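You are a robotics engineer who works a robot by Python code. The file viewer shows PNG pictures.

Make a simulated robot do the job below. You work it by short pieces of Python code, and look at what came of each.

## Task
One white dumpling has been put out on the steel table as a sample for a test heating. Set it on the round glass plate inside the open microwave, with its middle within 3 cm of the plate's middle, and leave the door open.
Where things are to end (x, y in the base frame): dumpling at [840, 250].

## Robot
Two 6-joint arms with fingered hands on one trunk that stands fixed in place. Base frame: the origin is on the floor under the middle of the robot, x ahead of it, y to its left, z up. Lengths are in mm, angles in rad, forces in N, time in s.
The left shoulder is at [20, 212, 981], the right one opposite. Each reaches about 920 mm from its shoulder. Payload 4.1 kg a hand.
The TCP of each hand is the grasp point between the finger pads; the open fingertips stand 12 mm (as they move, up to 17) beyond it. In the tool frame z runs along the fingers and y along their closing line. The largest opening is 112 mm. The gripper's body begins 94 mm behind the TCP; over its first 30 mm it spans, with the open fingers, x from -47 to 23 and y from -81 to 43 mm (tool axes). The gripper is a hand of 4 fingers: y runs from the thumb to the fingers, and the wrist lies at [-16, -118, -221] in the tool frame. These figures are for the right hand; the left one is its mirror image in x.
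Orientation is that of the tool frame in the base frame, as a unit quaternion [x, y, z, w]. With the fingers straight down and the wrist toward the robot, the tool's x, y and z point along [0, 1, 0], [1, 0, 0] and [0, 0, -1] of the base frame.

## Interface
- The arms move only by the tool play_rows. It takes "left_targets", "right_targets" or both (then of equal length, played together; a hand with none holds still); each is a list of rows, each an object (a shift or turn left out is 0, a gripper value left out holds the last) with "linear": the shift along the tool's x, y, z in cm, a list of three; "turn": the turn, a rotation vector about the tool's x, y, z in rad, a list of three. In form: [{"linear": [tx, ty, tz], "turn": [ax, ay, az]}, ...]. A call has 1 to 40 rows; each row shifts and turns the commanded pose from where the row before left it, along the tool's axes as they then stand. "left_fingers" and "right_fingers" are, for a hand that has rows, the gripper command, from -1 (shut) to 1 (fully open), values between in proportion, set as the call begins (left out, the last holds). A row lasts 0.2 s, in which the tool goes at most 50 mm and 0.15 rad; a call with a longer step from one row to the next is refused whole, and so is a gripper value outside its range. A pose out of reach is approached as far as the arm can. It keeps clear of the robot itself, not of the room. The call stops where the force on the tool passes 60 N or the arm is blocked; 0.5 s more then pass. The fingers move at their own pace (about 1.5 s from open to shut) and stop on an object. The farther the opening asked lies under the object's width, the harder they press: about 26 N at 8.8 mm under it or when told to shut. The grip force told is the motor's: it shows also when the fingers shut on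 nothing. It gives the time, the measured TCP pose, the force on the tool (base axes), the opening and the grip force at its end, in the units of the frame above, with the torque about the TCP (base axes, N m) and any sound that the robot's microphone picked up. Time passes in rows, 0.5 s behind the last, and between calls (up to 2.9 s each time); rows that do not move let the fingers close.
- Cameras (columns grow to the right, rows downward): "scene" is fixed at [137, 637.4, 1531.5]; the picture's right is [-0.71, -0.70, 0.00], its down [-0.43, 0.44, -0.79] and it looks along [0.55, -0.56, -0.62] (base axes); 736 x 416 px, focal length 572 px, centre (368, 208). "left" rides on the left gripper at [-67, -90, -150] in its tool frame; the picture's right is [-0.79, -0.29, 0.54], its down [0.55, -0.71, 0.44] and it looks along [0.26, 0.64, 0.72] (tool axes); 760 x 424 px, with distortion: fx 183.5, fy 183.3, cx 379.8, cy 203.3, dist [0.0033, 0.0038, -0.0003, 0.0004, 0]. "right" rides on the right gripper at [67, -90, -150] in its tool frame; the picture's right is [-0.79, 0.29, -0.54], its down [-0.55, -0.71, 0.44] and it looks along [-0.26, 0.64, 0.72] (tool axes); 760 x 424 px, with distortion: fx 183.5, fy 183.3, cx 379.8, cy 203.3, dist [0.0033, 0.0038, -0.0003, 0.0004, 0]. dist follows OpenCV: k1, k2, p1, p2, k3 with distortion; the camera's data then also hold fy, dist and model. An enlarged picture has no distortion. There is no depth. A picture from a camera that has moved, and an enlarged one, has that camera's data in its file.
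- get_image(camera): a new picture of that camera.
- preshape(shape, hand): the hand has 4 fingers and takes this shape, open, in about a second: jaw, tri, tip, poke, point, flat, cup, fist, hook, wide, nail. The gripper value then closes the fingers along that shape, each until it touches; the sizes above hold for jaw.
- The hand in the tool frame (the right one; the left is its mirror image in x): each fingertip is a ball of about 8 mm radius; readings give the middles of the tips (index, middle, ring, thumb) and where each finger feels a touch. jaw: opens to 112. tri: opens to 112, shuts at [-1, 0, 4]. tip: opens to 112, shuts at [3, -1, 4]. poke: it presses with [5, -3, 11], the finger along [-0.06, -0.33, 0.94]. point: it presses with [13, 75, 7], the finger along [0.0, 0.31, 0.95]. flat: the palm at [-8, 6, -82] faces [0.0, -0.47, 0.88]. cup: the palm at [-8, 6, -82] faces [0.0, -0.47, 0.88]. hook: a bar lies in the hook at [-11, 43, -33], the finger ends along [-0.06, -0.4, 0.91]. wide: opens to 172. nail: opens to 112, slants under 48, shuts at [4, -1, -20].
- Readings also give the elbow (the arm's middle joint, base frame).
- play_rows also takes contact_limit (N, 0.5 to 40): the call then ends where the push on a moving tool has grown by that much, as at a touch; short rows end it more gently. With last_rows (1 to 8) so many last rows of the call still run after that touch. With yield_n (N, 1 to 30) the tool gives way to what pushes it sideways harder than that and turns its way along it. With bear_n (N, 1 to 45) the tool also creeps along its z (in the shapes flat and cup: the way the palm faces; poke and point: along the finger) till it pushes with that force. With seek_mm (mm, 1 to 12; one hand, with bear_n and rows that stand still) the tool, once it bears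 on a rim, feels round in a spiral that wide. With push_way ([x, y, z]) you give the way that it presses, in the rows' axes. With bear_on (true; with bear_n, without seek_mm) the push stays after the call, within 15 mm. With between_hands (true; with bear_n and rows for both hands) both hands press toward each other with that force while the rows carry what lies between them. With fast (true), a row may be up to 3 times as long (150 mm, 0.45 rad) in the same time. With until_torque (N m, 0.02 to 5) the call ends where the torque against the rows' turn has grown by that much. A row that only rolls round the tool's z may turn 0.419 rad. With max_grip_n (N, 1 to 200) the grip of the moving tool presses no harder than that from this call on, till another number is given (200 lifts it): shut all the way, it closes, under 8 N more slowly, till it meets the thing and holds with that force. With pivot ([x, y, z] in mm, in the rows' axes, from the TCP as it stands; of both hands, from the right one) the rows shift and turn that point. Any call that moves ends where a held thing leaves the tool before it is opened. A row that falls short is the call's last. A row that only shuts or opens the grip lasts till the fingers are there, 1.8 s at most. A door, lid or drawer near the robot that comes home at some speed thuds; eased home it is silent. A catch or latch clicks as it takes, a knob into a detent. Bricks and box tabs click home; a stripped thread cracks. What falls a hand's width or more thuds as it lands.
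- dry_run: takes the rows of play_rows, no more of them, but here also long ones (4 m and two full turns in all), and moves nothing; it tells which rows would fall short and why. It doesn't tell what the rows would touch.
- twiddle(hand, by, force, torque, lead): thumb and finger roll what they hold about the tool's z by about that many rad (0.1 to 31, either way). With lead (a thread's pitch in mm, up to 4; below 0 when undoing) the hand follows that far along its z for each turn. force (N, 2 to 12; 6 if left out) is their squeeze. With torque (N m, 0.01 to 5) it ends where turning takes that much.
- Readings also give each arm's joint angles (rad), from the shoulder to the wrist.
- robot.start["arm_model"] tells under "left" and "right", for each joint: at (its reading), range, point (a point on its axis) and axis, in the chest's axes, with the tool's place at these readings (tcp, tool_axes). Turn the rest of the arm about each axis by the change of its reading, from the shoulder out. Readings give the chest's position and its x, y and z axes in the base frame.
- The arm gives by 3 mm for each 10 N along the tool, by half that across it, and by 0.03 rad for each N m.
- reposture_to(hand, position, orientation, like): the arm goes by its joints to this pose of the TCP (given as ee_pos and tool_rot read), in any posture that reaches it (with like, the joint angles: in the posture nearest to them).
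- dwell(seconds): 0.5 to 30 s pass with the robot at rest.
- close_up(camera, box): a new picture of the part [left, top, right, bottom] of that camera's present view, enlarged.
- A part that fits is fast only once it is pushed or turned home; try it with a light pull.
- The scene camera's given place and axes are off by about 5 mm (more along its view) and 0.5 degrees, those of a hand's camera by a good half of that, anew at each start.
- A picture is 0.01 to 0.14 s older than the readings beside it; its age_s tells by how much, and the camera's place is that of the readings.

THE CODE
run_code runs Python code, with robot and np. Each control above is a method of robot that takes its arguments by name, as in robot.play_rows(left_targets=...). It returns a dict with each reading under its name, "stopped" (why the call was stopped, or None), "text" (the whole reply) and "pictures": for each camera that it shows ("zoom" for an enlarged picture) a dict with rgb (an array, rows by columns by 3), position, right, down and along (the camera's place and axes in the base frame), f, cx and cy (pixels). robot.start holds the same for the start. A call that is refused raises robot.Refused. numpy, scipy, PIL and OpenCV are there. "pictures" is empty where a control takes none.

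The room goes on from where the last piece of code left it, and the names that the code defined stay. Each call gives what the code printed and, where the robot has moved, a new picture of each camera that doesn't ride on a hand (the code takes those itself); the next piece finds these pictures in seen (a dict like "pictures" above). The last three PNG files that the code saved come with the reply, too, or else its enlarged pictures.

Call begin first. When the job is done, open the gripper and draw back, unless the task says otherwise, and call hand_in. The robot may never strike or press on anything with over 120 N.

Request:
begin()

```text
The code runs in /workdir/runs/start0.
clock: 0.0
left_ee_pos: [359.7, 395.5, 1115.6]
left_tool_rot: [0.576, 0.817, 0.0, 0.001]
left_contact_force: [0.0, -0.6, -0.6]
left_ft_torque: [0.02, -0.02, 0.02]
left_finger_gap: 111.3
left_finger_force: 0.1
left_shape: jaw
left_fingertips: [[-12.1, 62.6, 4.1], [11.7, 64.2, 3.9], [33.7, 63.7, -0.4], [-0.1, -63.6, 2.0]]
left_joint angles: [-0.086, -0.286, 0.0, 2.053, -0.733, 0.866, 0.656]
left_elbow: [-49.8, 344.9, 1325.2]
right_ee_pos: [464.1, -0.2, 1149.7]
right_tool_rot: [0.577, 0.817, 0.0, -0.001]
right_contact_force: [0.2, 0.6, -0.6]
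right_ft_torque: [0.0, 0.0, 0.0]
right_finger_gap: 111.5
right_finger_force: 0.0
right_shape: jaw
right_fingertips: [[12.0, 63.0, 4.4], [-11.2, 64.0, 4.3], [-33.7, 64.1, 0.4], [-0.5, -64.1, 2.2]]
right_joint angles: [-0.81, 0.311, 0.0, 1.614, -0.621, 0.935, 0.665]
right_elbow: [120.9, -231.1, 1339.2]
chest position: [0.9, 0.6, 981.6]
chest axes: [[1.0, 0.0, 0.0], [0.0, 1.0, 0.0], [0.0, 0.0, 1.0]]
at 0 s; pictures: scene
```

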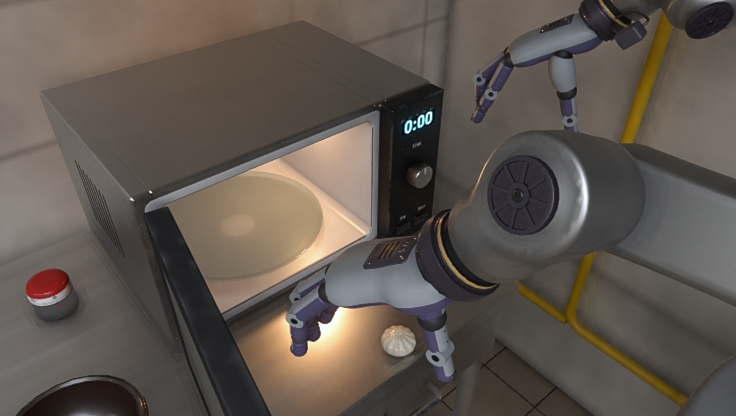

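```python
from PIL import Image
import json
print({k:v for k,v in robot.start.items() if k not in('pictures','text')})
def show(p,name):
    Image.fromarray(p['rgb']).save(name)
P0={}
for c in ['scene','left','right']:
    r=robot.get_image(camera=c)
    p=r['pictures'][c]; P0[c]=p
    print(c,{k:v for k,v in p.items() if k!='rgb'})
    im=Image.fromarray(p['rgb']); im=im.resize((im.width*2,im.height*2),Image.LANCZOS); im.save(c+'.png')
```

```text
{'stopped': None, 'clock': 0.0, 'left_ee_pos': [359.7, 395.5, 1115.6], 'left_tool_rot': [0.576, 0.817, 0.0, 0.001], 'left_contact_force': [0.0, -0.6, -0.6], 'left_ft_torque': [0.02, -0.02, 0.02], 'left_finger_gap': 111.3, 'left_finger_force': 0.1, 'left_shape': 'jaw', 'left_fingertips': [[-12.1, 62.6, 4.1], [11.7, 64.2, 3.9], [33.7, 63.7, -0.4], [-0.1, -63.6, 2.0]], 'left_joint angles': [-0.086, -0.286, 0.0, 2.053, -0.733, 0.866, 0.656], 'left_elbow': [-49.8, 344.9, 1325.2], 'right_ee_pos': [464.1, -0.2, 1149.7], 'right_tool_rot': [0.577, 0.817, 0.0, -0.001], 'right_contact_force': [0.2, 0.6, -0.6], 'right_ft_torque': [0.0, 0.0, 0.0], 'right_finger_gap': 111.5, 'right_finger_force': 0.0, 'right_shape': 'jaw', 'right_fingertips': [[12.0, 63.0, 4.4], [-11.2, 64.0, 4.3], [-33.7, 64.1, 0.4], [-0.5, -64.1, 2.2]], 'right_joint angles': [-0.81, 0.311, 0.0, 1.614, -0.621, 0.935, 0.665], 'right_elbow': [120.9, -231.1, 1339.2], 'chest position': [0.9, 0.6, 981.6], 'chest axes': [[1.0, 0.0, 0.0], [0.0, 1.0, 0.0], [0.0, 0.0, 1.0]], 'arm_model': {'left': {'at': [-0.085, -0.28554, 0.0, 2.05251, -0.73339, 0.86551, 0.65555], 'range': [[-2.25147, 2.25147], [-1.46608, 2.05949], [0.0, 0.0], [0.03491, 2.56563], [-2.86234, 2.86234], [-2.00713, 2.00713], [-3.00197, 3.00197]], 'point': [[20.0, 156.6, -151.4], [20.0, 211.9, 0.0], [-11.3, 251.2, 99.7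], [-49.7, 343.5, 343.1], [45.2, 342.1, 362.9], [243.9, 371.3, 356.3], [283.5, 385.5, 300.4]], 'axis': [[0.0, 0.3429, 0.9394], [0.0849, 0.936, -0.3417], [0.0, 0.0, 0.0], [0.0849, 0.936, -0.3417], [-0.9773, 0.1451, 0.1546], [0.1931, 0.9101, 0.3668], [-0.5669, -0.2016, 0.7987]], 'slides': [False, False, False, False, False, False, False], 'tcp': [360.7, 395.4, 134.9], 'tool_axes': [[-0.3352, 0.9422, -0.0001], [0.9422, 0.3352, -0.0001], [-0.0001, -0.0001, -1.0]]}, 'right': {'at': [-0.81036, 0.31032, 0.0, 1.61495, -0.62151, 0.93497, 0.66497], 'range': [[-2.25147, 2.25147], [-1.46608, 2.05949], [0.0, 0.0], [0.03491, 2.56563], [-2.86234, 2.86234], [-2.00713, 2.00713], [-3.00197, 3.00197]], 'point': [[20.0, -156.6, -151.4], [20.0, -211.9, 0.0], [43.5, -225.2, 108.4], [122.2, -228.7, 359.4], [189.0, -163.8, 386.1], [357.9, -55.2, 391.6], [397.6, -41.1, 335.7]], 'axis': [[0.0, 0.3429, -0.9394], [-0.7246, 0.6474, 0.2363], [0.0, 0.0, 0.0], [-0.7246, 0.6474, 0.2363], [0.6463, 0.7573, -0.0931], [-0.7284, 0.576, -0.3711], [0.5668, 0.2022, -0.7987]], 'slides': [False, False, False, False, False, False, False], 'tcp': [463.7, 0.1, 170.2], 'tool_axes': [[-0.3356, 0.942, 0.0003], [0.942, 0.3356, -0.0001], [-0.0002, 0.0003, -1.0]]}}}
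scene {'position': array([ 137. ,  637.4, 1531.5]), 'right': array([-0.713 , -0.7012,  0.    ]), 'down': array([-0.4333,  0.4406, -0.7862]), 'along': array([ 0.5513, -0.5605, -0.6179]), 'f': 571.5, 'cx': 368.0, 'cy': 208.0, 'age_s': 0.101}
left {'position': array([ 296.8,  302.7, 1264.4]), 'right': array([-0.0046, -0.8419, -0.5396]), 'down': array([-0.8539,  0.2842, -0.4361]), 'along': array([ 0.5205,  0.4588, -0.7202]), 'f': 183.5, 'cx': 379.8, 'cy': 203.3, 'fy': 183.3, 'dist': array([ 0.0033,  0.0038, -0.0003,  0.0004,  0.    ]), 'model': 'radial', 'age_s': 0.115}
right {'position': array([ 356.4,   32.9, 1300.4]), 'right': array([ 0.5364, -0.6502,  0.5379]), 'down': array([-0.483 , -0.7593, -0.4361]), 'along': array([ 0.692 , -0.0258, -0.7214]), 'f': 183.5, 'cx': 379.8, 'cy': 203.3, 'fy': 183.3, 'dist': array([ 0.0033,  0.0038, -0.0003,  0.0004,  0.    ]), 'model': 'radial', 'age_s': 0.131}
at 0 s; pictures: scene.png, left.png, right.png
```

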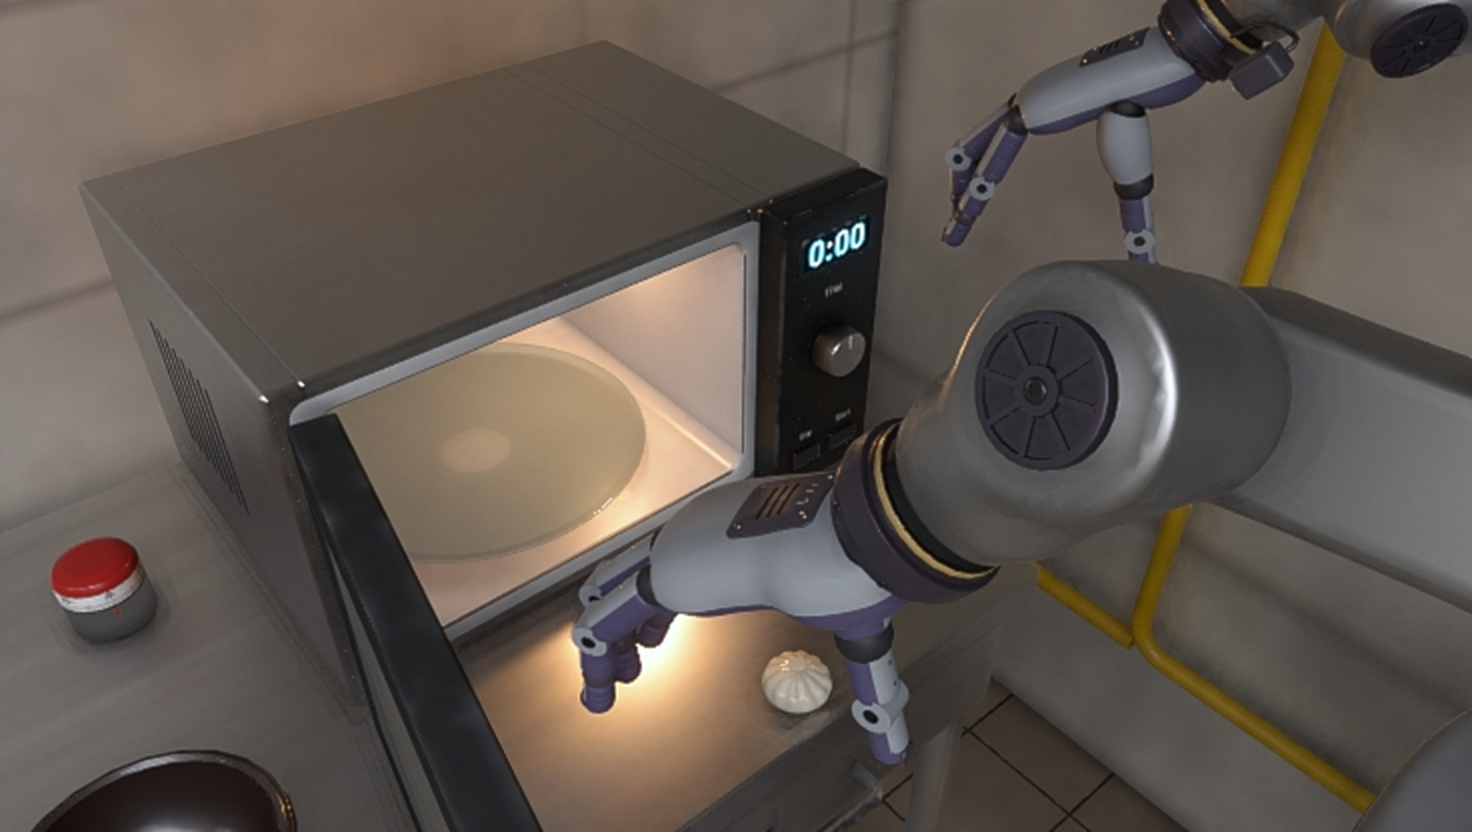

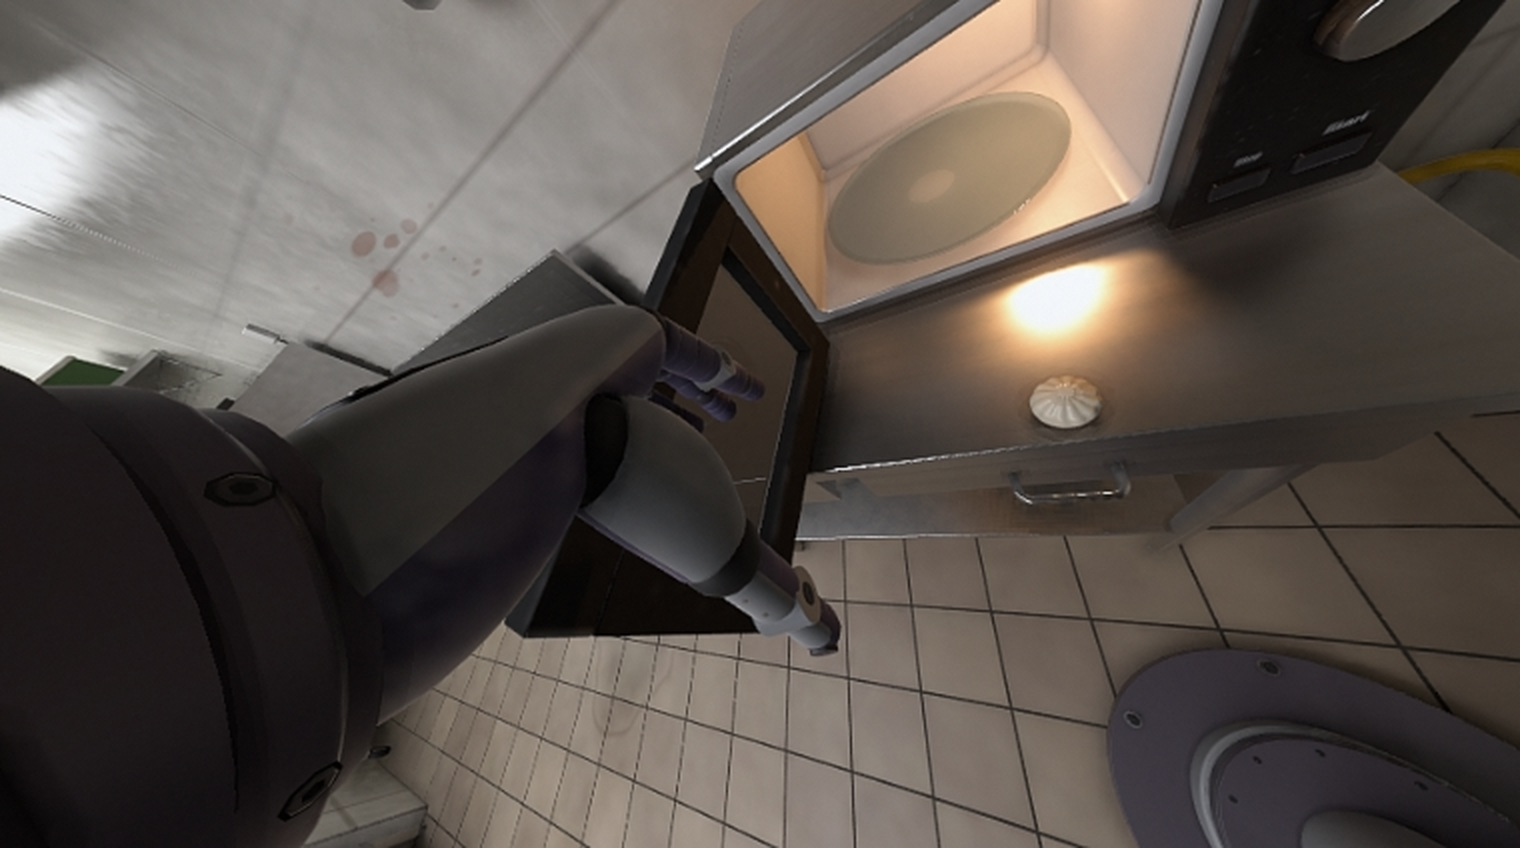

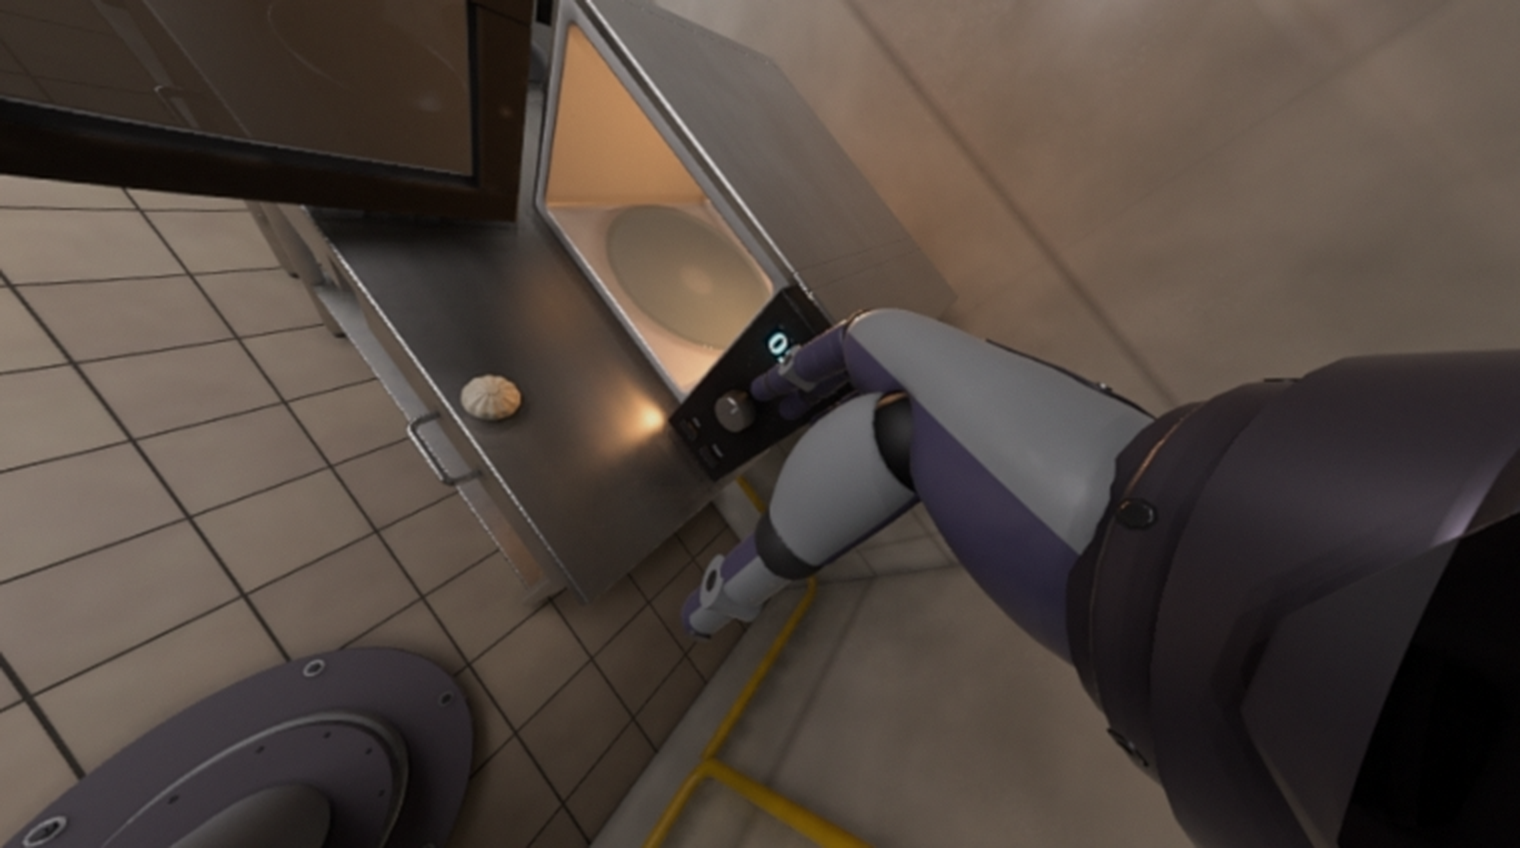

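```python
import cv2
from scipy.spatial.transform import Rotation as Rot
np.set_printoptions(precision=1,suppress=True)
def ray(p,u,v):
    if 'dist' in p and p.get('dist') is not None:
        K=np.array([[p['f'],0,p['cx']],[0,p.get('fy',p['f']),p['cy']],[0,0,1]])
        x,y=cv2.undistortPoints(np.array([[[u,v]]],float),K,np.array(p['dist'],float))[0,0]
    else:
        x=(u-p['cx'])/p['f']; y=(v-p['cy'])/p['f']
    d=x*np.array(p['right'])+y*np.array(p['down'])+np.array(p['along'])
    return np.array(p['position'],float),d/np.linalg.norm(d)
def tri(obs):
    A=np.zeros((3,3));b=np.zeros(3);rs=[]
    for p,u,v in obs:
        o,d=ray(p,u,v);M=np.eye(3)-np.outer(d,d);A+=M;b+=M@o;rs.append((o,M))
    X=np.linalg.solve(A,b)
    return X,np.array([np.linalg.norm(M@(X-o)) for o,M in rs])
def onz(p,u,v,z,ax=2):
    o,d=ray(p,u,v);return o+d*(z-o[ax])/d[ax]
def proj(p,X):
    v=np.array(X,float)-p['position']
    c=np.array([v@p['right'],v@p['down'],v@p['along']])
    if 'dist' in p:
        K=np.array([[p['f'],0,p['cx']],[0,p.get('fy',p['f']),p['cy']],[0,0,1]])
        return cv2.projectPoints(c[None],np.zeros(3),np.zeros(3),K,np.array(p['dist'],float))[0][0,0]
    return np.array([p['cx']+p['f']*c[0]/c[2],p['cy']+p['f']*c[1]/c[2]])
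S,L,R=P0['scene'],P0['left'],P0['right']
def T(name,s=None,l=None,r=None):
    obs=[(p,q[0]/2,q[1]/2) for p,q in((S,s),(L,l),(R,r)) if q is not None]
    print(name,*tri(obs))
T('dump',(797,682),(1066,402),(491,398))
T('plate',(474,450),(932,186),(696,280))
T('open BR',(741,468),(1135,202),(686,393))
T('open TR',(745,243),None,(776,290))
T('open TL',(325,413),(733,178),(570,24))
T('open BL',None,(826,311),(546,205))
T('top front L',(266,400),(700,168),None)
T('top back L',(82,184),(735,27),None)
T('top back R',(604,41),None,(957,297))
T('knob',(843,351),None,(733,411))
T('panel BR',None,(1378,160),(716,481))
T('table corner',(1037,570),None,(587,603))
T('door hinge bot',None,(822,325),(515,221))
```

```text
dump [482.  219.4 858. ] [2.3 2.2 1. ]
plate [836.4 249.6 889.4] [2.7 2.9 4.1]
open BR [660.9 100.3 886.3] [1.7 0.2 1.9]
open TR [ 658.4   97.7 1106.1] [0.1 0.1]
open TL [ 688.1  427.5 1108.7] [2.9 4.3 5.8]
open BL [685.9 424.6 895. ] [0.2 0.2]
top front L [ 694.2  454.9 1134.6] [0.6 0.6]
top back L [1040.   422.3 1137.5] [1.4 1.4]
top back R [ 994.1  -51.8 1131.1] [2.6 2.6]
knob [ 606.4   37.6 1003.9] [0.5 0.5]
panel BR [612.4 -17.  876.8] [1. 1.]
table corner [426.1 -14.7 843.4] [1. 1.]
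door hinge bot [651.  426.9 887.8] [14.9 14.9]
at 0 s; pictures: none, as the robot has not moved
```

```python
Z={}
for c,box in [('scene',[368,316,428,366]),('left',[503,176,563,226]),('right',[215,174,275,224])]:
    r=robot.close_up(camera=c,box=box); p=r['pictures']['zoom']; Z[c]=p
    print(c,p['rgb'].shape,{k:v for k,v in p.items() if k!='rgb'})
    show(p,'z_'+c+'.png')
```

```text
scene (416, 736, 3) {'position': array([ 137. ,  637.4, 1531.5]), 'right': array([-0.7, -0.7,  0. ]), 'down': array([-0.4,  0.4, -0.8]), 'along': array([ 0.6, -0.6, -0.6]), 'f': 4754.7, 'cx': 118.4, 'cy': -898.6, 'age_s': 0.101}
left (422, 760, 3) {'position': array([ 296.8,  302.7, 1264.4]), 'right': array([-0. , -0.8, -0.5]), 'down': array([-0.9,  0.3, -0.4]), 'along': array([ 0.5,  0.5, -0.7]), 'f': 1549.9, 'cx': -906.0, 'cy': 229.7, 'age_s': 0.115}
right (422, 760, 3) {'position': array([ 356.4,   32.9, 1300.4]), 'right': array([ 0.5, -0.7,  0.5]), 'down': array([-0.5, -0.8, -0.4]), 'along': array([ 0.7, -0. , -0.7]), 'f': 1547.3, 'cx': 1513.3, 'cy': 246.7, 'age_s': 0.131}
at 0 s; pictures: z_scene.png, z_left.png, z_right.png
```

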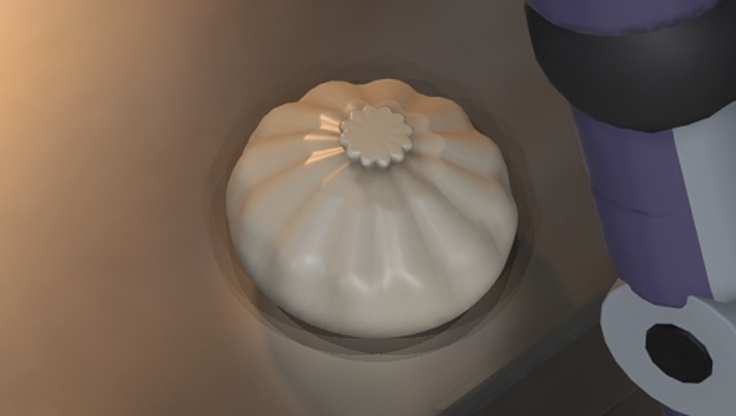

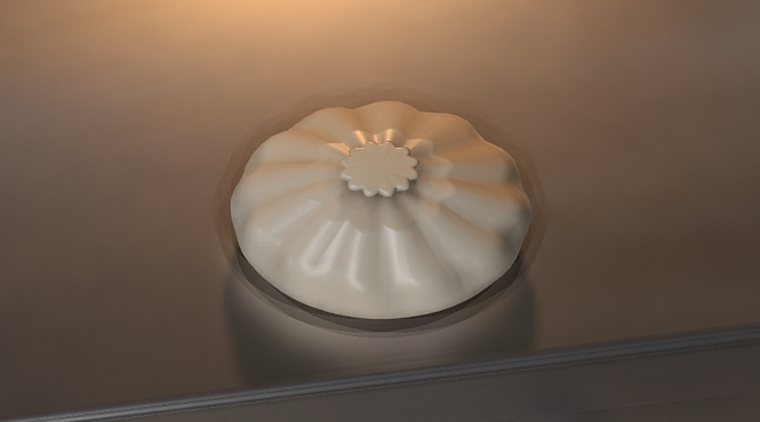

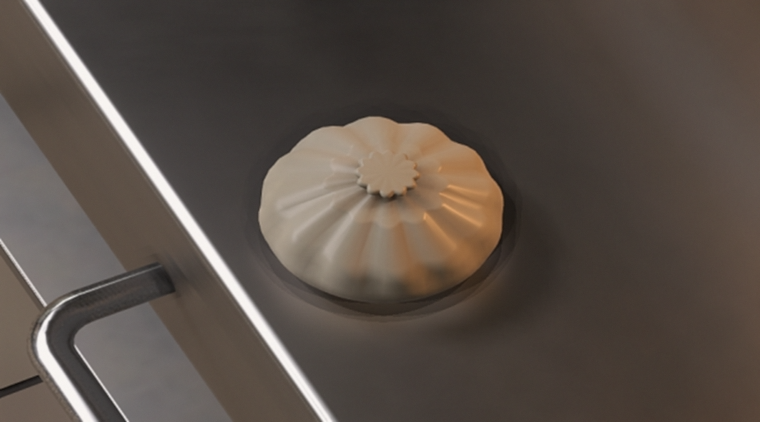

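```python
np.set_printoptions(precision=2,suppress=True)
top,res=tri([(Z['scene'],376,133),(Z['left'],379,167),(Z['right'],387,173)]);print('top',top,res)
print('LR only',tri([(Z['left'],379,167),(Z['right'],387,173)]))
for zz in (850,855,860):
    a=onz(Z['scene'],227,212,zz);b=onz(Z['scene'],517,218,zz);c=onz(Z['scene'],372,337,zz)
    print(zz,'scene',np.linalg.norm(a-b),(a+b)/2,c,np.linalg.norm((c-top)[:2]))
    a=onz(Z['left'],231,208,zz);b=onz(Z['left'],531,212,zz);c=onz(Z['left'],380,318,zz)
    print(zz,'left',np.linalg.norm(a-b),(a+b)/2,c,np.linalg.norm((c-top)[:2]))
    a=onz(Z['right'],259,214,zz);b=onz(Z['right'],503,210,zz);c=onz(Z['right'],380,302,zz)
    print(zz,'right',np.linalg.norm(a-b),(a+b)/2,c,np.linalg.norm((c-top)[:2]))
# table front edge: intersection of planes from left and right cameras
def plane(p,a,b):
    o,d1=ray(p,*a);_,d2=ray(p,*b);n=np.cross(d1,d2);n/=np.linalg.norm(n);return n,n@o
for (u,v) in [(330/2,248/2),(440/2,395/2),(540/2,535/2)]:
    n,c=plane(L,(812/2,472/2),(1500/2,400/2))
    o,d=ray(R,u,v);print('edge',o+d*(c-n@o)/(n@d))
# door
for nm,(u,v) in {'door top hinge in':(335,414),'door top hinge out':(290,425),'door top far in':(540,830),'door top far out':(450,830)}.items():
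    print(nm,onz(S,u/2,v/2,1130))
print('door free top',onz(L,507/2,622/2,1130),onz(L,524/2,636/2,1130),'hinge top',onz(L,712/2,180/2,1130))
print('door bottom', onz(L,757/2,633/2,865),onz(L,828/2,330/2,865),onz(R,0,176/2,865),onz(R,515/2,221/2,865))
```

```text
top [482.65 219.69 877.98] [1.61 1.39 0.77]
LR only (array([481.15, 218.95, 880.14]), array([0.14, 0.14]))
850 scene 51.7884640537811 [486.91 217.05 850.  ] [469.1  236.73 850.  ] 21.763517896201975
850 left 53.239550665210054 [485.23 216.91 850.  ] [459.41 225.03 850.  ] 23.84670002441348
850 right 51.97918776760248 [483.72 222.71 850.  ] [468.65 201.47 850.  ] 22.97915759528001
855 scene 51.40850466967409 [484.35 220.14 855.  ] [466.66 239.67 855.  ] 25.58101683512052
855 left 52.59718156934606 [482.95 217.94 855.  ] [457.45 225.97 855.  ] 25.972929479556726
855 right 51.4021541556175 [482.31 220.61 855.  ] [467.4 199.6 855. ] 25.222752745909695
860 scene 51.02854528556719 [481.78 223.22 860.  ] [464.23 242.61 860.  ] 29.398685278047633
860 left 51.954812473482036 [480.68 218.98 860.  ] [455.48 226.9  860.  ] 28.106514762720952
860 right 50.825120543632615 [480.9 218.5 860. ] [466.16 197.73 860.  ] 27.467116757779497
edge [463.09 435.86 856.19]
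edge [452.53 256.5  833.23]
edge [437.82  71.94 819.9 ]
door top hinge in [ 659.42  432.09 1130.  ]
door top hinge out [ 668.46  455.06 1130.  ]
door top far in [ 366.79  512.56 1130.  ]
door top far out [ 391.76  537.12 1130.  ]
door free top [ 302.1   569.61 1130.  ] [ 294.96  546.7  1130.  ] hinge top [ 666.02  441.08 1130.  ]
door bottom [294.31 562.21 865.  ] [678.85 435.53 865.  ] [339.13 516.81 865.  ] [650.05 432.8  865.  ]
at 0 s; pictures: none, as the robot has not moved
```

```python
still=lambda n:[{"linear":[0,0,0],"turn":[0,0,0]} for _ in range(n)]
for sh in ['jaw','tip','tri']:
    r=robot.preshape(shape=sh,hand='left')
    print(sh,'open',r['left_fingertips'],r['left_finger_gap'])
    for g in (0.4,-0.1):
        r=robot.play_rows(left_targets=still(4),left_fingers=g)
        print(sh,g,r['left_fingertips'],r['left_finger_gap'])
    r=robot.close_up(camera='scene',box=[260,220,500,400]); show(r['pictures']['zoom'],sh+'.png')
print(r['text'])
```

```text
jaw open [[-12.1, 62.6, 4.1], [11.7, 64.2, 3.9], [33.7, 63.7, -0.4], [-0.1, -63.6, 2.0]] 111.3
jaw 0.4 [[-10.7, 45.9, 5.3], [11.4, 46.9, 4.3], [33.4, 47.5, 0.4], [0.2, -47.9, 3.7]] 80.6
jaw -0.1 [[-9.2, 32.2, 4.7], [11.0, 32.8, 3.9], [30.5, 33.9, 0.0], [0.5, -33.8, 3.6]] 49.4
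tip open [[-12.5, 61.3, 3.8], [10.9, -11.0, -27.6], [27.8, -17.7, -37.2], [0.7, -63.1, 1.8]] 105.5
tip 0.4 [[-10.5, 47.4, 4.9], [11.7, -16.2, -35.4], [27.5, -22.5, -44.5], [-0.5, -47.6, 3.9]] 80.3
tip -0.1 [[-7.7, 32.3, 5.5], [10.8, -15.2, -35.2], [26.7, -21.0, -45.1], [0.2, -34.5, 2.3]] 48.6
tri open [[-11.5, 61.7, 4.2], [10.7, 53.8, 5.1], [26.7, -21.0, -45.1], [0.4, -64.1, 2.6]] 102.2
tri 0.4 [[-10.7, 46.2, 5.4], [10.8, 46.6, 3.4], [26.7, -21.0, -45.1], [-0.1, -48.4, 3.3]] 79.2
tri -0.1 [[-9.0, 33.0, 3.5], [11.0, 32.8, 4.1], [26.5, -21.9, -44.9], [-0.3, -34.1, 3.0]] 50.8
2.31 times; it has an f, cx and cy of its own
at 13 s; pictures: scene, jaw.png, tip.png, tri.png
```

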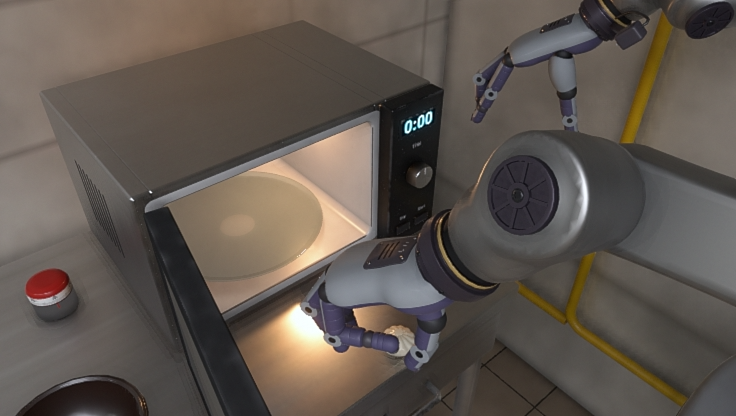

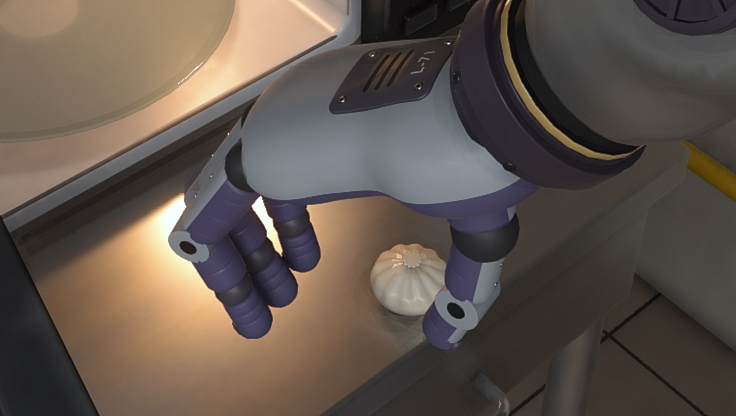

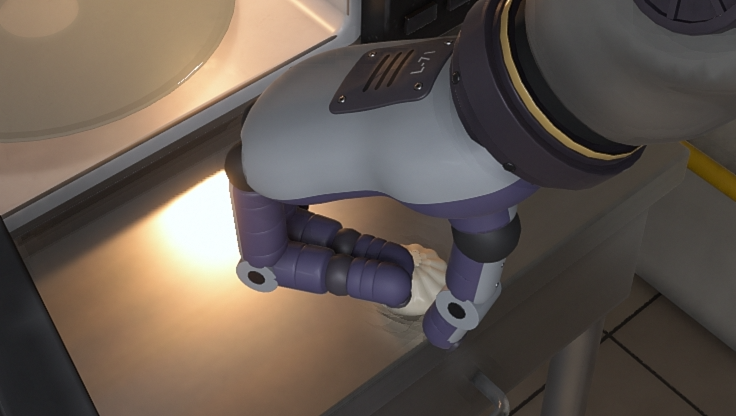

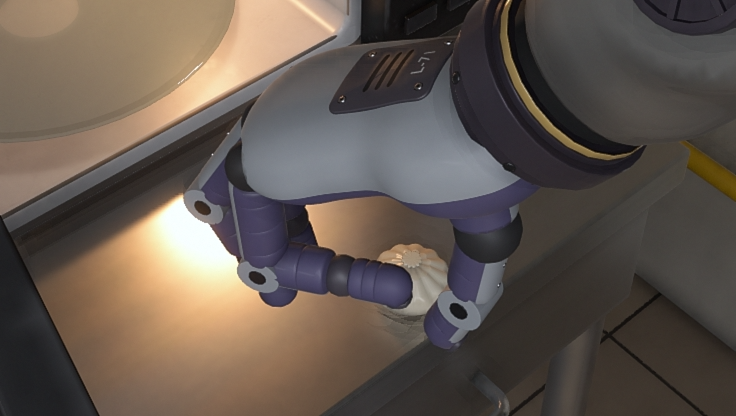

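```python
from scipy.optimize import least_squares
AM=robot.start['arm_model']; CH=np.array([0.9,0.6,981.6])
def fk(h,q):
    m=AM[h];Rm=np.eye(3);t=np.zeros(3);pts=[];axs=[]
    for i in range(7):
        p=np.array(m['point'][i]);a=np.array(m['axis'][i])
        pts.append(Rm@p+t+CH);axs.append(Rm@a)
        if np.linalg.norm(a)>0:
            Ri=Rot.from_rotvec(a/np.linalg.norm(a)*(q[i]-m['at'][i])).as_matrix()
            t=Rm@(p-Ri@p)+t;Rm=Rm@Ri
    return Rm@np.array(m['tcp'])+t+CH,Rm@np.array(m['tool_axes']).T,np.array(pts),np.array(axs)
IDX=[0,1,3,4,5,6]
def ik(h,P,Rt,q0):
    rg=np.array(AM[h]['range'])[IDX]
    def f(x):
        q=np.zeros(7);q[IDX]=x;p,Rm,_,_=fk(h,q)
        return np.r_[p-P,200*Rot.from_matrix(Rt.T@Rm).as_rotvec()]
    s=least_squares(f,np.clip(np.array(q0)[IDX],rg[:,0]+1e-3,rg[:,1]-1e-3),bounds=(rg[:,0],rg[:,1]))
    q=np.zeros(7);q[IDX]=s.x
    return q,np.linalg.norm(s.fun)
def orient(u,head,W=np.array([16,-118,-221.])):
    # u: up in tool frame ; head: azimuth (deg) of wrist->TCP in base
    u=np.array(u,float);u/=np.linalg.norm(u)
    f=-W-(-W@u)*u;f/=np.linalg.norm(f);l=np.cross(u,f)
    a=np.radians(head);B=np.array([[np.cos(a),np.sin(a),0],[-np.sin(a),np.cos(a),0],[0,0,1]]).T
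    return B@np.array([f,l,u])
U=np.array([-0.73,0.13,-0.671])
q0=AM['left']['at']
for P,heads in (([482,219,862],[-70,-60,-50,-40,-30,0,30,45,60]),([520,240,930],[-50,-40,-30,-20,-10,0]),([600,260,930],[-30,-20,-10,0]),([840,250,912],[-25,-15,-5,5,15])):
    for hd in heads:
        Rt=orient(U,hd);q,e=ik('left',np.array(P),Rt,q0);_,_,pts,_=fk('left',q)
        print(P,hd,'err %.1f'%e,q,'elbow',pts[3].round(),'wrist',pts[5].round())
```

```text
[482, 219, 862] -70 err 0.0 [ 0.41  0.62  0.    1.72  1.09  0.9  -1.34] elbow [ 245.  401. 1214.] wrist [407. 426. 983.]
[482, 219, 862] -60 err 0.0 [ 0.47  0.52  0.    2.31 -1.45 -0.76  1.08] elbow [ 214.  408. 1235.] wrist [372. 410. 983.]
[482, 219, 862] -50 err 0.0 [ 0.39  0.48  0.    2.43 -1.06 -0.77  0.88] elbow [ 210.  393. 1249.] wrist [341. 388. 983.]
[482, 219, 862] -40 err 0.0 [ 0.29  0.46  0.    2.51 -0.69 -0.82  0.72] elbow [ 211.  375. 1260.] wrist [313. 361. 983.]
[482, 219, 862] -30 err 1.8 [ 0.18  0.47  0.    2.57 -0.35 -0.9   0.61] elbow [ 218.  355. 1266.] wrist [294. 330. 984.]
[482, 219, 862] 0 err 2.2 [-0.2   0.6   0.    2.57  0.55 -1.21  0.6 ] elbow [ 257.  265. 1267.] wrist [264. 218. 985.]
[482, 219, 862] 30 err 0.0 [-0.42  0.75  0.    2.29  1.25 -1.3   0.59] elbow [ 277.  191. 1253.] wrist [291. 109. 983.]
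[482, 219, 862] 45 err 0.0 [-0.44  0.81  0.    2.09  1.52 -1.38  0.52] elbow [ 288.  173. 1240.] wrist [326.  63. 983.]
[482, 219, 862] 60 err 124.7 [-0.42  0.73  0.    1.9  -1.04  1.38  3.  ] elbow [ 273.  193. 1258.] wrist [ 481.   68. 1088.]
[520, 240, 930] -50 err 0.0 [ 0.39  0.38  0.    2.26 -1.35 -0.67  1.26] elbow [ 180.  387. 1272.] wrist [ 379.  409. 1051.]
[520, 240, 930] -40 err 0.0 [ 0.28  0.33  0.    2.36 -0.9  -0.62  1.02] elbow [ 171.  370. 1286.] wrist [ 351.  382. 1051.]
[520, 240, 930] -30 err 0.0 [ 0.16  0.31  0.    2.41 -0.44 -0.62  0.78] elbow [ 168.  352. 1296.] wrist [ 329.  350. 1051.]
[520, 240, 930] -20 err 0.0 [ 0.04  0.31  0.    2.42 -0.01 -0.66  0.57] elbow [ 169.  335. 1302.] wrist [ 313.  316. 1051.]
[520, 240, 930] -10 err 0.0 [-0.07  0.33  0.    2.41  0.35 -0.75  0.43] elbow [ 175.  319. 1305.] wrist [ 303.  279. 1051.]
[520, 240, 930] 0 err 0.0 [-0.17  0.37  0.    2.38  0.65 -0.86  0.34] elbow [ 186.  300. 1306.] wrist [ 300.  240. 1051.]
[600, 260, 930] -30 err 0.0 [ 0.18  0.45  0.    2.13 -0.59 -0.5   0.93] elbow [ 212.  355. 1269.] wrist [ 409.  370. 1051.]
[600, 260, 930] -20 err 0.0 [ 0.08  0.44  0.    2.13 -0.1  -0.5   0.63] elbow [ 212.  337. 1278.] wrist [ 393.  336. 1051.]
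[600, 260, 930] -10 err 0.0 [-0.01  0.45  0.    2.11  0.33 -0.56  0.38] elbow [ 214.  321. 1283.] wrist [ 383.  299. 1051.]
[600, 260, 930] 0 err 0.0 [-0.08  0.47  0.    2.08  0.66 -0.67  0.21] elbow [ 221.  306. 1284.] wrist [ 380.  260. 1051.]
[840, 250, 912] -25 err 0.0 [ 0.16  1.03  0.    1.1  -1.45 -0.18  1.9 ] elbow [ 355.  317. 1114.] wrist [ 640.  343. 1033.]
[840, 250, 912] -15 err 10.6 [ 0.04  1.03  0.    0.99 -0.27  0.04  0.87] elbow [ 359.  280. 1127.] wrist [ 632.  322. 1033.]
[840, 250, 912] -5 err 10.1 [ 0.12  0.99  0.    1.19 -2.36  0.23  3.  ] elbow [ 350.  309. 1131.] wrist [ 629.  266. 1045.]
[840, 250, 912] 5 err 6.3 [ 0.06  1.    0.    1.26 -2.22  0.45  3.  ] elbow [ 352.  289. 1137.] wrist [ 626.  229. 1040.]
[840, 250, 912] 15 err 2.6 [-0.01  1.03  0.    1.26 -2.07  0.65  3.  ] elbow [ 359.  264. 1134.] wrist [ 629.  193. 1036.]
at 13 s; pictures: none, as the robot has not moved
```

```python
CAML=np.array([-67,-90,-150.])
for hd in (5,10,15):
    Rt=orient(U,hd);q=np.array([-0.2,0.6,0,2.5,0.55,-1.2,0.6])
    print('head',hd,'tool axes',Rt.T.round(2).tolist())
    for P in ([482,219,858],[482,219,935],[560,222,935],[660,232,930],[760,242,930],[840,250,930],[840,250,905]):
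        q,e=ik('left',np.array(P),Rt,q);_,_,pts,_=fk('left',q)
        print(P,'err %.1f'%e,q,'elbow',pts[3].round(),'wrist',pts[5].round(),'cam',(P+Rt@CAML).round())
for c,box in [('scene',[140,90,400,330]),('left',[340,0,620,170])]:
    r=robot.close_up(camera=c,box=box); p=r['pictures']['zoom']; Z['mw'+c]=p
    show(p,'z_'+c+'.png')
r=robot.close_up(camera='right',box=[255,0,435,210]); p=r['pictures']['zoom']; Z['mwright']=p;show(p,'z_right.png')
```

```text
head 5 tool axes [[-0.52, 0.45, -0.73], [0.54, 0.83, 0.13], [0.67, -0.33, -0.67]]
[482, 219, 858] err 0.0 [-0.25  0.65  0.    2.55  0.66 -1.26  0.64] elbow [ 268.  247. 1260.] wrist [262. 200. 979.] cam [368. 163. 996.]
[482, 219, 935] err 0.0 [-0.32  0.36  0.    2.47  0.86 -0.99  0.35] elbow [ 177.  279. 1315.] wrist [ 262.  200. 1056.] cam [ 368.  163. 1073.]
[560, 222, 935] err 0.0 [-0.23  0.45  0.    2.19  0.86 -0.85  0.21] elbow [ 211.  279. 1297.] wrist [ 340.  203. 1056.] cam [ 446.  166. 1073.]
[660, 232, 930] err 0.0 [-0.14  0.61  0.    1.81  0.95 -0.67 -0.01] elbow [ 261.  278. 1261.] wrist [ 440.  213. 1051.] cam [ 546.  176. 1068.]
[760, 242, 930] err 0.0 [-0.06  0.8   0.    1.32  1.27 -0.47 -0.46] elbow [ 312.  276. 1208.] wrist [ 540.  223. 1051.] cam [ 646.  186. 1068.]
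[840, 250, 930] err 0.0 [ 0.02  1.01  0.    0.83  1.86 -0.39 -1.13] elbow [ 355.  276. 1137.] wrist [ 620.  231. 1051.] cam [ 726.  194. 1068.]
[840, 250, 905] err 0.0 [ 0.02  1.04  0.    0.84  1.76 -0.38 -1.02] elbow [ 360.  274. 1127.] wrist [ 620.  231. 1026.] cam [ 726.  194. 1043.]
head 10 tool axes [[-0.55, 0.4, -0.73], [0.46, 0.88, 0.13], [0.69, -0.27, -0.67]]
[482, 219, 858] err 0.0 [-0.3   0.68  0.    2.51  0.79 -1.27  0.65] elbow [ 271.  232. 1259.] wrist [265. 181. 979.] cam [374. 153. 996.]
[482, 219, 935] err 0.0 [-0.36  0.39  0.    2.44  0.98 -1.05  0.34] elbow [ 184.  268. 1314.] wrist [ 265.  181. 1056.] cam [ 374.  153. 1073.]
[560, 222, 935] err 0.0 [-0.27  0.48  0.    2.16  0.98 -0.92  0.18] elbow [ 217.  270. 1295.] wrist [ 343.  184. 1056.] cam [ 452.  156. 1073.]
[660, 232, 930] err 0.0 [-0.17  0.63  0.    1.78  1.05 -0.74 -0.04] elbow [ 266.  269. 1259.] wrist [ 443.  194. 1051.] cam [ 552.  166. 1068.]
[760, 242, 930] err 0.0 [-0.09  0.81  0.    1.3   1.32 -0.57 -0.45] elbow [ 315.  266. 1206.] wrist [ 543.  204. 1051.] cam [ 652.  176. 1068.]
[840, 250, 930] err 0.0 [-0.02  1.03  0.    0.8   1.78 -0.5  -1.01] elbow [ 358.  262. 1135.] wrist [ 623.  212. 1051.] cam [ 732.  184. 1068.]
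[840, 250, 905] err 0.0 [-0.01  1.06  0.    0.82  1.69 -0.49 -0.91] elbow [ 363.  260. 1125.] wrist [ 623.  212. 1026.] cam [ 732.  184. 1043.]
head 15 tool axes [[-0.59, 0.35, -0.73], [0.39, 0.91, 0.13], [0.71, -0.2, -0.67]]
[482, 219, 858] err 0.0 [-0.34  0.7   0.    2.46  0.91 -1.28  0.65] elbow [ 274.  219. 1257.] wrist [269. 162. 979.] cam [380. 144. 996.]
[482, 219, 935] err 0.0 [-0.4   0.42  0.    2.4   1.09 -1.1   0.33] elbow [ 192.  257. 1311.] wrist [ 269.  162. 1056.] cam [ 380.  144. 1073.]
[560, 222, 935] err 0.0 [-0.3   0.5   0.    2.13  1.08 -0.98  0.17] elbow [ 223.  260. 1293.] wrist [ 347.  165. 1056.] cam [ 458.  147. 1073.]
[660, 232, 930] err 0.0 [-0.2   0.65  0.    1.75  1.14 -0.82 -0.07] elbow [ 271.  259. 1256.] wrist [ 447.  175. 1051.] cam [ 558.  157. 1068.]
[760, 242, 930] err 0.0 [-0.12  0.84  0.    1.28  1.37 -0.67 -0.44] elbow [ 320.  256. 1203.] wrist [ 547.  185. 1051.] cam [ 658.  167. 1068.]
[840, 250, 930] err 0.0 [-0.05  1.05  0.    0.77  1.74 -0.6  -0.93] elbow [ 362.  248. 1131.] wrist [ 627.  193. 1051.] cam [ 738.  175. 1068.]
[840, 250, 905] err 0.0 [-0.04  1.08  0.    0.78  1.67 -0.59 -0.85] elbow [ 367.  247. 1120.] wrist [ 627.  193. 1026.] cam [ 738.  175. 1043.]
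at 13 s; pictures: z_scene.png, z_left.png, z_right.png
```

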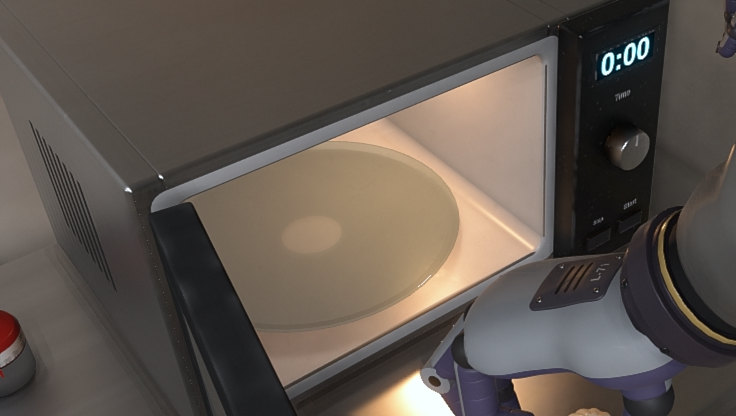

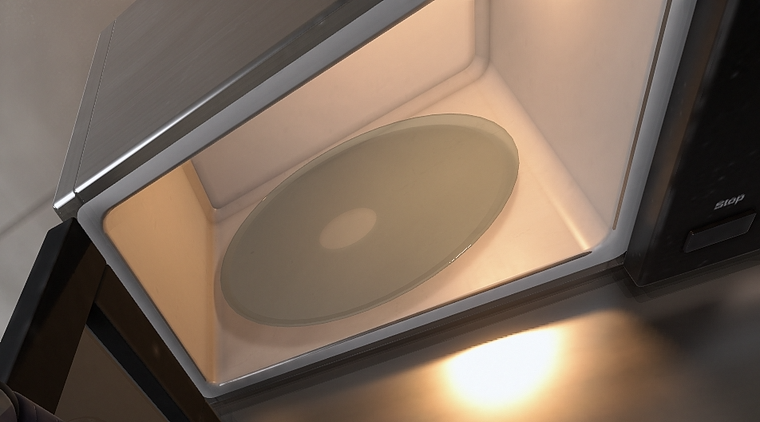

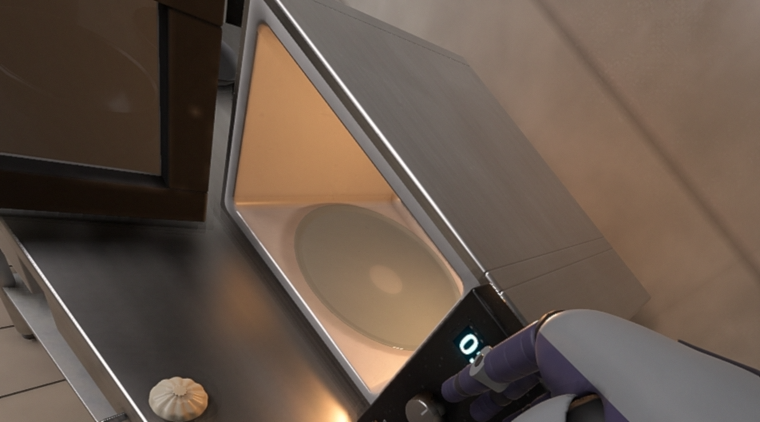

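```python
rim={'mwscene':[(459,220),(440,175),(400,151),(340,141),(448,255),(400,299),(340,324),(280,332)],
 'mwleft':[(520,160),(505,128),(450,114),(380,128),(300,168),(240,222),(215,275),(235,315),(290,326),(380,304),(460,258),(505,205)],
 'mwright':[(294,243),(305,212),(335,203),(380,214),(310,288),(350,328),(395,349)]}
def f(x):
    return np.array([np.linalg.norm(onz(Z[k],u,v,x[2])[:2]-x[:2])-x[3] for k in rim for u,v in rim[k]])
s=least_squares(f,[840,250,895,135]);print('rim',s.x,s.fun.std())
print('hub',tri([(Z['mwscene'],311,235),(Z['mwleft'],347,229),(Z['mwright'],386,280)]))
r=robot.close_up(camera='scene',box=[260,220,500,400]);pz=r['pictures']['zoom']
Pl=np.array(robot.start['left_ee_pos']);Rl=Rot.from_quat(robot.start['left_tool_rot']).as_matrix()
def ontool(p,u,v,x):
    o,d=ray(p,u,v);o=Rl.T@(o-Pl);d=Rl.T@d;return o+d*(x-o[0])/d[0]
for nm,uv,xs in [('ring PIP',(257,277),(42,46)),('mid PIP',(203,207),(20,22)),('ring tip',(397,287),(27,)),('thumb IP',(458,311),(10,)),('thumb tip',(441,331),(0,)),('ring MCP',(240,165),(40,))]:
    print(nm,[ontool(pz,*uv,x) for x in xs])
for t in [(26.5,-21.9,-44.9),(-.3,-34.1,3),(11,32.8,4.1)]: print(proj(pz,Pl+Rl@np.array(t)))
```

```text
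rim [844.72 249.88 897.89 153.72] 3.8089564504959768
hub (array([837.49, 250.23, 888.28]), array([1.52, 2.79, 4.06]))
ring PIP [array([ 42.  ,  25.02, -42.17]), array([ 46.  ,  22.66, -47.93])]
mid PIP [array([ 20.  ,  59.55, -40.1 ]), array([ 22.  ,  58.22, -42.77])]
ring tip [array([ 27.  , -22.36, -44.65])]
thumb IP [array([ 10.  , -40.03, -20.81])]
thumb tip [array([  0.  , -30.93,   8.45])]
ring MCP [array([ 40.  ,  30.12, -95.08])]
[396.29 285.03]
[449.61 324.53]
[280.59 288.58]
at 13 s; pictures: 024_zoom.png
```

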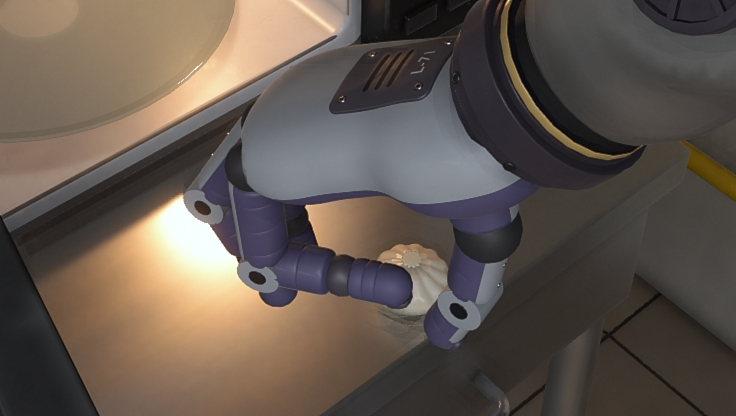

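```python
print('wall base',[onz(R,u/2,v/2,0).round() for u,v in [(590,845),(700,715)]])
print('pipe',tri([(S,1140/2,650/2),(R,708/2,768/2)]))
CAMR=np.array([67,-90,-150.]);CR=np.array([[-0.79,0.29,-0.54],[-0.55,-0.71,0.44],[-0.26,0.64,0.72]])
rng=np.random.default_rng(0);qr0=np.array(AM['right']['at']);cands=[]
keys=np.array([[482,219,860],[668,210,1107],[840,250,900],[560,200,1050]])
rg=np.array(AM['right']['range'])
for i in range(60000):
    q=qr0+rng.uniform(-1,1,7)*np.array([1.2,1.0,0,1.0,2,1.6,2.5])
    if np.any(q[IDX]<rg[IDX,0]+.1) or np.any(q[IDX]>rg[IDX,1]-.1):continue
    p,Rm,pts,_=fk('right',q);c=p+Rm@CAMR
    if not(280<c[0]<520 and -220<c[1]<-60 and 870<c[2]<1010):continue
    if p[1]>-40 or p[0]>520 or p[2]<900 and p[0]>340:continue
    if pts[5][1]<-330:continue
    v=(keys-c)@Rm@CR.T
    if np.any(v[:,2]<1):continue
    uv=183.5*v[:,:2]/v[:,2:]+[380,203]
    if np.all(uv[:,0]>40)and np.all(uv[:,0]<370)and np.all(uv[:,1]>15)and np.all(uv[:,1]<410):
        cands.append((np.linalg.norm(q-qr0),q,p,c,pts,uv))
cands.sort(key=lambda t:t[0]);print(len(cands))
for d,q,p,c,pts,uv in cands[:10]:print(round(d,2),q,'tcp',p.round(),'cam',c.round(),'wr',pts[5].round(),'el',pts[3].round(),uv.round().tolist())
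```

```text
wall base [array([ 249., -516.,    0.]), array([ 578., -584.,    0.])]
pipe (array([ 482.97, -552.48,  242.51]), array([2.85, 2.85]))
0
at 13 s; pictures: none, as the robot has not moved
```

```python
def camuv(p,Rm,X):
    c=p+Rm@CAMR;v=(X-c)@Rm@CR.T
    return 183.5*v[:,:2]/np.maximum(v[:,2:],1)+[380,203],c
def cost(x,cw):
    q=np.zeros(7);q[IDX]=x;p,Rm,pts,_=fk('right',q);uv,c=camuv(p,Rm,keys)
    h=lambda a:np.maximum(a,0)
    return np.r_[(c-cw)*[.3,.3,.6],h(uv[:,0]-350),h(50-uv[:,0]),h(uv[:,1]-390),h(30-uv[:,1]),h(p[1]+70),3*(x-qr0[IDX])]
cands=[]
for i in range(30):
    x0=np.clip(qr0[IDX]+rng.normal(0,.8,6),rg[IDX,0]+.16,rg[IDX,1]-.16)
    s=least_squares(cost,x0,args=(np.array([430,-170,910]),),bounds=(rg[IDX,0]+.15,rg[IDX,1]-.15),max_nfev=60)
    q=np.zeros(7);q[IDX]=s.x;cands.append((s.cost,q))
cands.sort(key=lambda t:t[0]);last=None
for d,q in cands:
    if last is not None and np.linalg.norm(q-last)<.1:continue
    last=q;p,Rm,pts,_=fk('right',q);uv,c=camuv(p,Rm,keys)
    if d<3000:print(round(d),q,'tcp',p.round(),'cam',c.round(),'wr',pts[5].round(),'el',pts[3].round(),uv.round().tolist(),Rm.T.round(2).tolist())
```

```text
25 [ 0.13  0.85  0.    2.14 -0.99 -1.01  0.35] tcp [574. -81. 829.] cam [ 430. -170.  910.] wr [ 445. -282.  908.] el [ 321. -325. 1174.] [[181.0, 153.0], [317.0, 34.0], [350.0, 154.0], [253.0, 30.0]] [[-0.63, 0.65, 0.43], [0.75, 0.34, 0.58], [0.23, 0.68, -0.69]]
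27 [ 0.1   0.78  0.    2.17 -0.87 -1.08 -0.05] tcp [597. -97. 867.] cam [ 430. -170.  910.] wr [ 438. -280.  935.] el [ 307. -319. 1197.] [[161.0, 99.0], [350.0, 59.0], [338.0, 169.0], [294.0, 30.0]] [[-0.7, 0.72, 0.06], [0.53, 0.46, 0.72], [0.49, 0.53, -0.7]]
64 [ 0.29  0.95  0.    1.8   1.8   0.88 -1.81] tcp [533. -70. 794.] cam [ 431. -176.  910.] wr [ 416. -280.  867.] el [ 332. -363. 1124.] [[190.0, 231.0], [185.0, 30.0], [316.0, 131.0], [130.0, 78.0]] [[-0.16, 0.47, 0.87], [0.99, 0.07, 0.15], [0.01, 0.88, -0.47]]
76 [ 0.29  0.93  0.    1.86  1.53  0.77 -1.16] tcp [469. -68. 779.] cam [ 435. -196.  912.] wr [ 396. -292.  867.] el [ 328. -364. 1131.] [[227.0, 232.0], [50.0, 30.0], [269.0, 86.0], [62.0, 123.0]] [[0.32, 0.32, 0.89], [0.93, 0.08, -0.36], [-0.19, 0.94, -0.27]]
96 [ 0.28  0.93  0.    1.85  1.37  0.81 -0.95] tcp [447. -68. 784.] cam [ 436. -204.  912.] wr [ 398. -301.  866.] el [ 328. -362. 1132.] [[246.0, 217.0], [48.0, 29.0], [266.0, 66.0], [83.0, 125.0]] [[0.4, 0.29, 0.87], [0.88, 0.16, -0.46], [-0.28, 0.94, -0.19]]
189 [0.26 0.81 0.   2.02 1.03 1.23 0.32] tcp [346. -65. 901.] cam [ 437. -229.  910.] wr [ 365. -316.  898.] el [ 306. -363. 1171.] [[285.0, 164.0], [50.0, 210.0], [50.0, 30.0], [167.0, 219.0]] [[0.99, 0.14, 0.03], [-0.04, 0.48, -0.88], [-0.14, 0.87, 0.48]]
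230 [0.2  0.68 0.   2.09 1.04 0.92 0.71] tcp [375. -65. 870.] cam [ 440. -235.  912.] wr [ 355. -304.  944.] el [ 279. -351. 1213.] [[284.0, 242.0], [49.0, 390.0], [49.0, 209.0], [178.0, 348.0]] [[0.97, -0.08, -0.22], [-0.2, 0.21, -0.96], [0.12, 0.97, 0.19]]
at 13 s; pictures: none, as the robot has not moved
```

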